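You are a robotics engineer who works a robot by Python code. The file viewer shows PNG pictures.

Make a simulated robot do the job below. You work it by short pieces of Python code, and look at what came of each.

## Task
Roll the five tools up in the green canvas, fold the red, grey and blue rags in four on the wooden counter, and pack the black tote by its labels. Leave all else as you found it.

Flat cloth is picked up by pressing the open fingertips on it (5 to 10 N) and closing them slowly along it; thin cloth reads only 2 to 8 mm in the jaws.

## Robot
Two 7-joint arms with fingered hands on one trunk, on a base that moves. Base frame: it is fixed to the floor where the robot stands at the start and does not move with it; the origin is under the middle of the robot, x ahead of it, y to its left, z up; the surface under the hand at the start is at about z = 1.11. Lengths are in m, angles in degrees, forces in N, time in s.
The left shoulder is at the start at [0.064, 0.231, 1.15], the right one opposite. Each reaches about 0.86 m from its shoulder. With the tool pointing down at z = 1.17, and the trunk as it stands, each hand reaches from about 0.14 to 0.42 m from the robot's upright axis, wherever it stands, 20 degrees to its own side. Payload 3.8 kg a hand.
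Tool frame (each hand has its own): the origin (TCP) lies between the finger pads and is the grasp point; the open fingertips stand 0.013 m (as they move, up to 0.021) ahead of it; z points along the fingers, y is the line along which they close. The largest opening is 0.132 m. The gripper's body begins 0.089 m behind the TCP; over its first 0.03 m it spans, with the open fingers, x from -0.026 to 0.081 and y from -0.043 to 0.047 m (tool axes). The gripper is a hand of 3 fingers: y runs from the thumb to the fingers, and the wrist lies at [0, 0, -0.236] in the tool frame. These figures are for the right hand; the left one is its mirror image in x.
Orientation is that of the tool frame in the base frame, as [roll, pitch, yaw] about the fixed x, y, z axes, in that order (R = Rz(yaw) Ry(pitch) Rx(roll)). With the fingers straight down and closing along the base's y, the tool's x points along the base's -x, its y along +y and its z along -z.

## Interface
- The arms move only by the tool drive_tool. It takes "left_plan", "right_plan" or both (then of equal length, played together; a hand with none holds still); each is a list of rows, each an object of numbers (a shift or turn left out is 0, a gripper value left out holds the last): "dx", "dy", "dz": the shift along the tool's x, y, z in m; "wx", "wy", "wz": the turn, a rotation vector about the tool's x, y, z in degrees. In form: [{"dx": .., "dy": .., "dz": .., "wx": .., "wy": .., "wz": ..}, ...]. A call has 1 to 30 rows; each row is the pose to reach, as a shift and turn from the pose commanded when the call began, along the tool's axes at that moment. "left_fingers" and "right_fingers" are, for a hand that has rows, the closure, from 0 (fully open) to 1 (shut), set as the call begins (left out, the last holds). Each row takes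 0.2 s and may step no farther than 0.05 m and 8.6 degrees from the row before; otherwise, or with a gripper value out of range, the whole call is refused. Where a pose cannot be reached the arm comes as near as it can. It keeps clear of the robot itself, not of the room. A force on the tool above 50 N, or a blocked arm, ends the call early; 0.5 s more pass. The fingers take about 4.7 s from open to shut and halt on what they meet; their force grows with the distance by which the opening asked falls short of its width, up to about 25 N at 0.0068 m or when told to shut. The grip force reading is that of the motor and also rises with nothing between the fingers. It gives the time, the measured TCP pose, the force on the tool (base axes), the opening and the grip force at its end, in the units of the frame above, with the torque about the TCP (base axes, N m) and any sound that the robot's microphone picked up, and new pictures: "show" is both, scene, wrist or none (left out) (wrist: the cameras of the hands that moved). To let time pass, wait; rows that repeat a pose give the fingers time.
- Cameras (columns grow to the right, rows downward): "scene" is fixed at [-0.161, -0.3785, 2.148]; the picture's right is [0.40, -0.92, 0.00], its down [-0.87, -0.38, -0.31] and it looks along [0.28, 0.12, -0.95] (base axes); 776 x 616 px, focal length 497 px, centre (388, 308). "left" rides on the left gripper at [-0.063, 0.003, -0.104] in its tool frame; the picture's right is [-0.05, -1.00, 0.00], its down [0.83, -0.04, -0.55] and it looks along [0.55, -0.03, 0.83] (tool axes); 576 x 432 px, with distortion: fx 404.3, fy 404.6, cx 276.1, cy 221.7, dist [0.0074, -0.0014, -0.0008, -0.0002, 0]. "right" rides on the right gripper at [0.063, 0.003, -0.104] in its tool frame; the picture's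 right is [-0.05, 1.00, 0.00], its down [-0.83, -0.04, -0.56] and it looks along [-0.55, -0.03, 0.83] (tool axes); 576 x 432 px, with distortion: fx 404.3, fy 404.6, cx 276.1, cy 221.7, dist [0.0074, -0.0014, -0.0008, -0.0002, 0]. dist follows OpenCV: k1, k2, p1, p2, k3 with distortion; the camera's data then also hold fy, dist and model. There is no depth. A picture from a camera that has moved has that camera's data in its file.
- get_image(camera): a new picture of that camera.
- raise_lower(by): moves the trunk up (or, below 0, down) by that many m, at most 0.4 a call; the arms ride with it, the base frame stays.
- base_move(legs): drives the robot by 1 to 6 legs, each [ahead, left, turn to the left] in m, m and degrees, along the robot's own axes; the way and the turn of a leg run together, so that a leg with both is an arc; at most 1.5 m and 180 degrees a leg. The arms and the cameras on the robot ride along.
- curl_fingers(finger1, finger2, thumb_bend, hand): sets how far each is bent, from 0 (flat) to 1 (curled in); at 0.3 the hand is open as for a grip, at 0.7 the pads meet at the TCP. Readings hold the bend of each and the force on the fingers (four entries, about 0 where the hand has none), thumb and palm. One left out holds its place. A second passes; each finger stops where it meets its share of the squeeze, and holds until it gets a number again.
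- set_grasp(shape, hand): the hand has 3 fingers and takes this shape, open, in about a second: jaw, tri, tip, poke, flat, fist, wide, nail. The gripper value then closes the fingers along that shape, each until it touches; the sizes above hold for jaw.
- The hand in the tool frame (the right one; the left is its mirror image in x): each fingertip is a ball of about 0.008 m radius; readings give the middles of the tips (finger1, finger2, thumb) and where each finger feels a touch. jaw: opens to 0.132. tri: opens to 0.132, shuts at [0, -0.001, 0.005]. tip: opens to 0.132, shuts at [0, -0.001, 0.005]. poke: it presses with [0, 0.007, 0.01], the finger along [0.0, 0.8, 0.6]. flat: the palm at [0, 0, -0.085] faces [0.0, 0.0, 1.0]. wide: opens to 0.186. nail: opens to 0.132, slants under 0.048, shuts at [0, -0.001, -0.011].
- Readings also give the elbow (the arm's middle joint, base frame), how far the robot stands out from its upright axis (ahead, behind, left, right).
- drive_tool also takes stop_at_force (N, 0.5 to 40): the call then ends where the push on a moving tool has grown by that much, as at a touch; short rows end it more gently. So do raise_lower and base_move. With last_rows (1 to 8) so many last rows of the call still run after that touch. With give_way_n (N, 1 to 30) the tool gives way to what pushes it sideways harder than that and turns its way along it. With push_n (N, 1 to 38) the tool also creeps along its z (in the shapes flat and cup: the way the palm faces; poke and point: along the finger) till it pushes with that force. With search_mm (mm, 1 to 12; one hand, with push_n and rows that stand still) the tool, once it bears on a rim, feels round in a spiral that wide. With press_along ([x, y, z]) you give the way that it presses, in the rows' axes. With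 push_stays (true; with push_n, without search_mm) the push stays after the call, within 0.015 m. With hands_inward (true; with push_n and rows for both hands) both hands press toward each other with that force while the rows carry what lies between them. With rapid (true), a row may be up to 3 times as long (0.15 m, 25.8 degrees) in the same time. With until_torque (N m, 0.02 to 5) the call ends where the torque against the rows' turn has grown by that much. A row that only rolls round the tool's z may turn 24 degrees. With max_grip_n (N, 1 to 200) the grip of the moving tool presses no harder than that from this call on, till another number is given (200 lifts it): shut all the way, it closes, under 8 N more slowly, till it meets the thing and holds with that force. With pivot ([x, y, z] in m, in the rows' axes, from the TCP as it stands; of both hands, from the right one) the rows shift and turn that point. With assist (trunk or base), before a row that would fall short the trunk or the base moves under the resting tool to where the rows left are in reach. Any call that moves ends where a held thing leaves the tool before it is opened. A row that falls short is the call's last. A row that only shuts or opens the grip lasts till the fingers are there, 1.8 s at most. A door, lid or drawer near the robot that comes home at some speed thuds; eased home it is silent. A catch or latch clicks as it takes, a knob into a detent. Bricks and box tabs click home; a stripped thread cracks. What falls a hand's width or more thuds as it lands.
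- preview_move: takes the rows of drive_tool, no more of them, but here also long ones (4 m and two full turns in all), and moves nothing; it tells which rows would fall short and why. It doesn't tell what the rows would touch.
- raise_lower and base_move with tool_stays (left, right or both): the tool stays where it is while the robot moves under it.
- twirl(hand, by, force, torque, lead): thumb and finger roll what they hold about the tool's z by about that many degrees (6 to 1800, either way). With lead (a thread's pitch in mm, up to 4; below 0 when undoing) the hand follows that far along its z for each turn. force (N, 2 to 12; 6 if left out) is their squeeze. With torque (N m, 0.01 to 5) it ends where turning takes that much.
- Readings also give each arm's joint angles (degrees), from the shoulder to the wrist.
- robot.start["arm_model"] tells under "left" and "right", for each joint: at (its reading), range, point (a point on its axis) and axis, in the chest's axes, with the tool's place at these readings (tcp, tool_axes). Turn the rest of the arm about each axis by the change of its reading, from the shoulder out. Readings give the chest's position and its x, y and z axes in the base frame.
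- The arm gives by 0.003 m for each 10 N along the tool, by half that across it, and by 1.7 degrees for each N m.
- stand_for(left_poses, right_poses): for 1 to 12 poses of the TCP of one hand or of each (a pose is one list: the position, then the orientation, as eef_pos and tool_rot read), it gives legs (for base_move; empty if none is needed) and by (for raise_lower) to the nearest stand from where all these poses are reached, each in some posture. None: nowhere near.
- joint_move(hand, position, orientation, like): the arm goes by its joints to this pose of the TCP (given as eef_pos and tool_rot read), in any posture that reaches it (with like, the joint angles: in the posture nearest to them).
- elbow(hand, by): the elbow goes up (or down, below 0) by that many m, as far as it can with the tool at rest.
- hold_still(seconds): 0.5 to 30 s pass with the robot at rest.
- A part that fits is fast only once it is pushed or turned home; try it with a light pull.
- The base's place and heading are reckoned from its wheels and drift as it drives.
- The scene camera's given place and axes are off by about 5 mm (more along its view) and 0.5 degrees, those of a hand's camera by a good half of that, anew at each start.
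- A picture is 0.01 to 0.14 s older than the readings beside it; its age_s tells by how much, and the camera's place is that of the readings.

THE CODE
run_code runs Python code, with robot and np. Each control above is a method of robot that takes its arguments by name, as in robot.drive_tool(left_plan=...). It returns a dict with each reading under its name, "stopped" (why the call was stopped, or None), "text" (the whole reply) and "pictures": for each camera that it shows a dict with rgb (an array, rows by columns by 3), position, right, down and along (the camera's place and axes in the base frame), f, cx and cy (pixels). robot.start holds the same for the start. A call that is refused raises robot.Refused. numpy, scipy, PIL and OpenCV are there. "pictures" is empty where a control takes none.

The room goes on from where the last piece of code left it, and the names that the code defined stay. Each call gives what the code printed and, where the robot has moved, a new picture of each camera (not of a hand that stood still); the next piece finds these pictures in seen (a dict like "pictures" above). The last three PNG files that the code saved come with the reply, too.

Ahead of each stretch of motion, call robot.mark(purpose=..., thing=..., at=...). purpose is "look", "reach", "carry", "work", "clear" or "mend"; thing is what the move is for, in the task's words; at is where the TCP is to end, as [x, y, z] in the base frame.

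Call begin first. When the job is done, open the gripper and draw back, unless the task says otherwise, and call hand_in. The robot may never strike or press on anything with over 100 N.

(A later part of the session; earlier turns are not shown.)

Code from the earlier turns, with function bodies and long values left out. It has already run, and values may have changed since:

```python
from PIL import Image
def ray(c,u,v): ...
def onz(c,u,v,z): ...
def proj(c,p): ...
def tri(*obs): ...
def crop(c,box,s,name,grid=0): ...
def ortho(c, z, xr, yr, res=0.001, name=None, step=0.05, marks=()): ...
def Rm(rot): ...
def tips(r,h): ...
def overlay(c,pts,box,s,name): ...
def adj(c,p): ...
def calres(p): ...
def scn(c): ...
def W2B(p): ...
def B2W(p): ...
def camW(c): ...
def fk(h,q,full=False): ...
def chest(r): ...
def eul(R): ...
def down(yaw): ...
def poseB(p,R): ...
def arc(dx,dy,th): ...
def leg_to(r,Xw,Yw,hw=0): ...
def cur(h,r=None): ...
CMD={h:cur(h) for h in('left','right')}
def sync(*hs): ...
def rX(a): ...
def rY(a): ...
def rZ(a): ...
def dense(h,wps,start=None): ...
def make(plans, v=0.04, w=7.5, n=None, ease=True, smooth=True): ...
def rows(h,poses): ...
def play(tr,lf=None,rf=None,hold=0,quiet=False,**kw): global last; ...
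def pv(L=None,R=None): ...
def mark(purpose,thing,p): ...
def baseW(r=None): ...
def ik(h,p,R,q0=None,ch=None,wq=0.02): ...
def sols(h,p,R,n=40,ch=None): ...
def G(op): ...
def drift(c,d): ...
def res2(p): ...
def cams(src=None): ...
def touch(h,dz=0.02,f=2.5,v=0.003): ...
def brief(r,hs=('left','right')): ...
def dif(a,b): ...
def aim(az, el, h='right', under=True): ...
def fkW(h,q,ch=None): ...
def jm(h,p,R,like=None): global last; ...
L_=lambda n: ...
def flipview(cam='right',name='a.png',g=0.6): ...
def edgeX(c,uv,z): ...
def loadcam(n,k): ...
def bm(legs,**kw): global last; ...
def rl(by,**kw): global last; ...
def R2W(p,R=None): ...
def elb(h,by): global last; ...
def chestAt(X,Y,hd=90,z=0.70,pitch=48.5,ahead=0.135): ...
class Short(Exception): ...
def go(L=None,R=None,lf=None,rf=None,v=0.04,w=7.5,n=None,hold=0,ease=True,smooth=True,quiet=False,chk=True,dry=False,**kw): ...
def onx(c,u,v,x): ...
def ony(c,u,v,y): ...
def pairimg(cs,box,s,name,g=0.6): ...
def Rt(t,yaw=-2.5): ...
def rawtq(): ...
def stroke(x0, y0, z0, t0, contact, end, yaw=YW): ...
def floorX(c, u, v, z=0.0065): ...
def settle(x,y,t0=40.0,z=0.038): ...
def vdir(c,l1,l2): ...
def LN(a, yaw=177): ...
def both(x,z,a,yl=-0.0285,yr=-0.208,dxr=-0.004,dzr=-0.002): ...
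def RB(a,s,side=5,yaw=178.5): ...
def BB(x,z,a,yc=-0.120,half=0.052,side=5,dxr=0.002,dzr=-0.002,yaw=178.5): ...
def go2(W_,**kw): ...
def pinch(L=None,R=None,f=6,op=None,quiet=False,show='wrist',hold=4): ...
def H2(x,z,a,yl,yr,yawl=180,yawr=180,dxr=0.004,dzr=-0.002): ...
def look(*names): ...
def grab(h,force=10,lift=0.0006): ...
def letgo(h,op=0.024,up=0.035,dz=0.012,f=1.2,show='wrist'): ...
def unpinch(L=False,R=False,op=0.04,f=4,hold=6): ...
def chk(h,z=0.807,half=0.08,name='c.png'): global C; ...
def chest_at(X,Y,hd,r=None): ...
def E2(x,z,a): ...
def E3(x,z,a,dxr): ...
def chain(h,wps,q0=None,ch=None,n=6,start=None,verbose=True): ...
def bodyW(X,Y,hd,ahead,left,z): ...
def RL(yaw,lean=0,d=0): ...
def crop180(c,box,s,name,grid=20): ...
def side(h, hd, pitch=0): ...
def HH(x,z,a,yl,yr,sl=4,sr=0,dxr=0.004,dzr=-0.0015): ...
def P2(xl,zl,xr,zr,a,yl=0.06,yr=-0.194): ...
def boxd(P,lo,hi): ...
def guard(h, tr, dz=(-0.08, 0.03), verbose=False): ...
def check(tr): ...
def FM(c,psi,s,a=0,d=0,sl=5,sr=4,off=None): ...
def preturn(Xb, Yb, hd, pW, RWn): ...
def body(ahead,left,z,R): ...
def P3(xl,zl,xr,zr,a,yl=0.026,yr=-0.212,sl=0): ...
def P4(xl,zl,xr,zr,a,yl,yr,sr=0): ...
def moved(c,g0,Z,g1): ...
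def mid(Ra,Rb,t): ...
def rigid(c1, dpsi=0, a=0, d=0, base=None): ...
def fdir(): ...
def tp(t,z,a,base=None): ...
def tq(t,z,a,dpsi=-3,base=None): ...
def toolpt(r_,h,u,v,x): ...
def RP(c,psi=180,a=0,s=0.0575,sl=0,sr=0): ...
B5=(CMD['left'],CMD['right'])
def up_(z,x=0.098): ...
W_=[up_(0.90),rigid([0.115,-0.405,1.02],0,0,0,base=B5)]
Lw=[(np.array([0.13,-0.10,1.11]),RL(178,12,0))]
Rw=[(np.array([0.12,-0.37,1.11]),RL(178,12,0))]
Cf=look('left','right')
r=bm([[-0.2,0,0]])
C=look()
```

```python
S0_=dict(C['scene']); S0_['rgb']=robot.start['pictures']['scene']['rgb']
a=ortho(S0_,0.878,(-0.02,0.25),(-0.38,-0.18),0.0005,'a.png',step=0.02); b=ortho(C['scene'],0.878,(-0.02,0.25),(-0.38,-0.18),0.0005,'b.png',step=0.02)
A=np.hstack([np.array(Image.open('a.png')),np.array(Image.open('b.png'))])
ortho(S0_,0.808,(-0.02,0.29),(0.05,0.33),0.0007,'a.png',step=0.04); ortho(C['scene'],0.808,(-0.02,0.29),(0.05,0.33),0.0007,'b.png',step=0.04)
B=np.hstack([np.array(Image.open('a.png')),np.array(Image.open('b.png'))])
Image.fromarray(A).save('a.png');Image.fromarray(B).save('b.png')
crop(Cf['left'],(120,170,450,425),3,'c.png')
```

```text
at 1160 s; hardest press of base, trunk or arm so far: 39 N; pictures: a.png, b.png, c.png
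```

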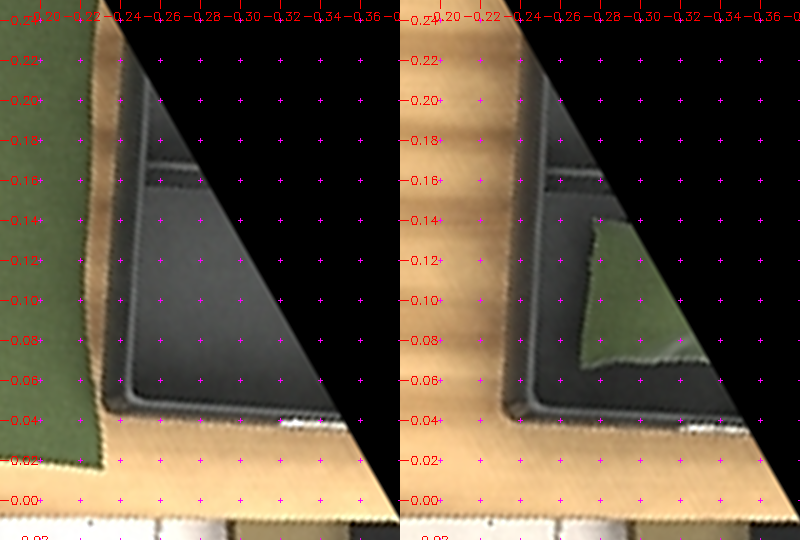

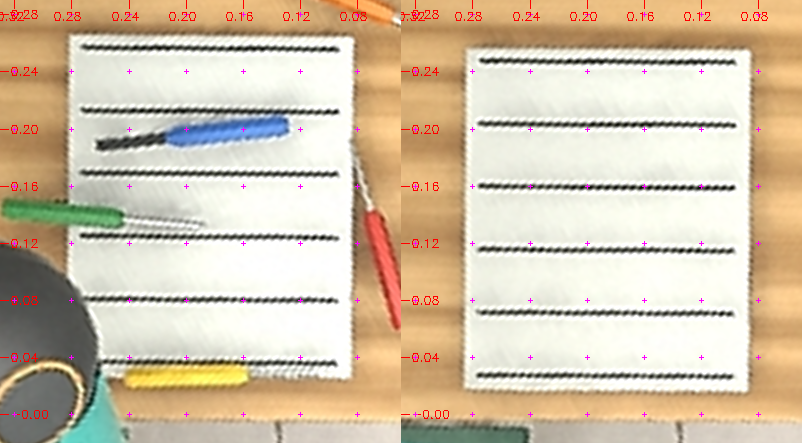

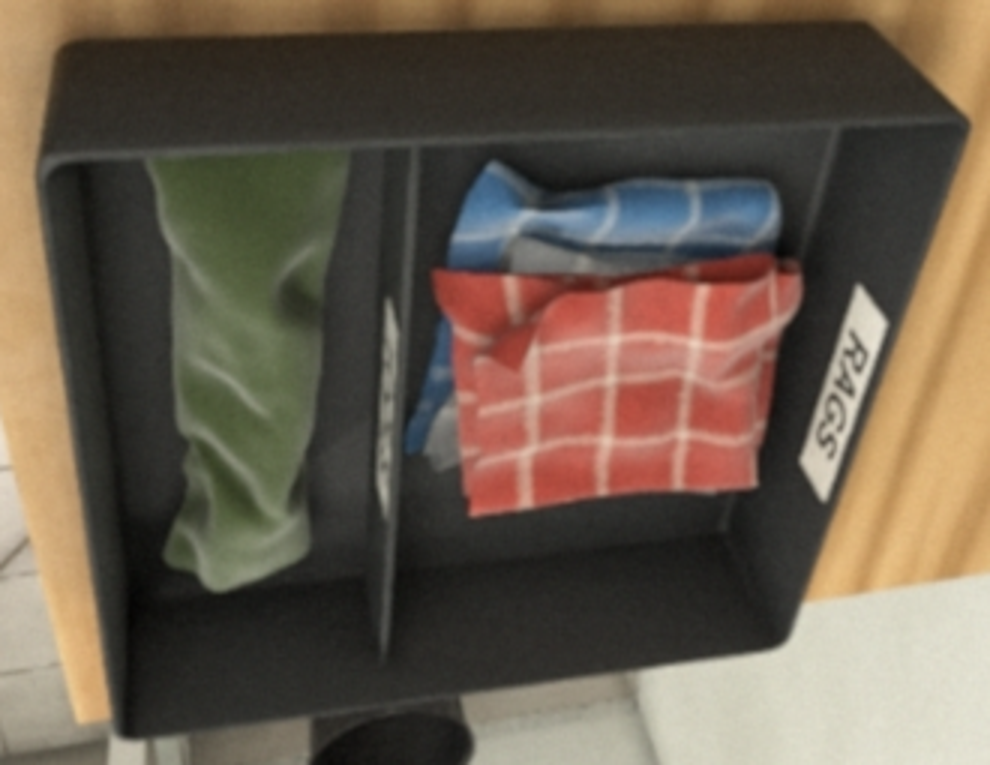

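Request:
hand_in()

```text
Handed in.
```

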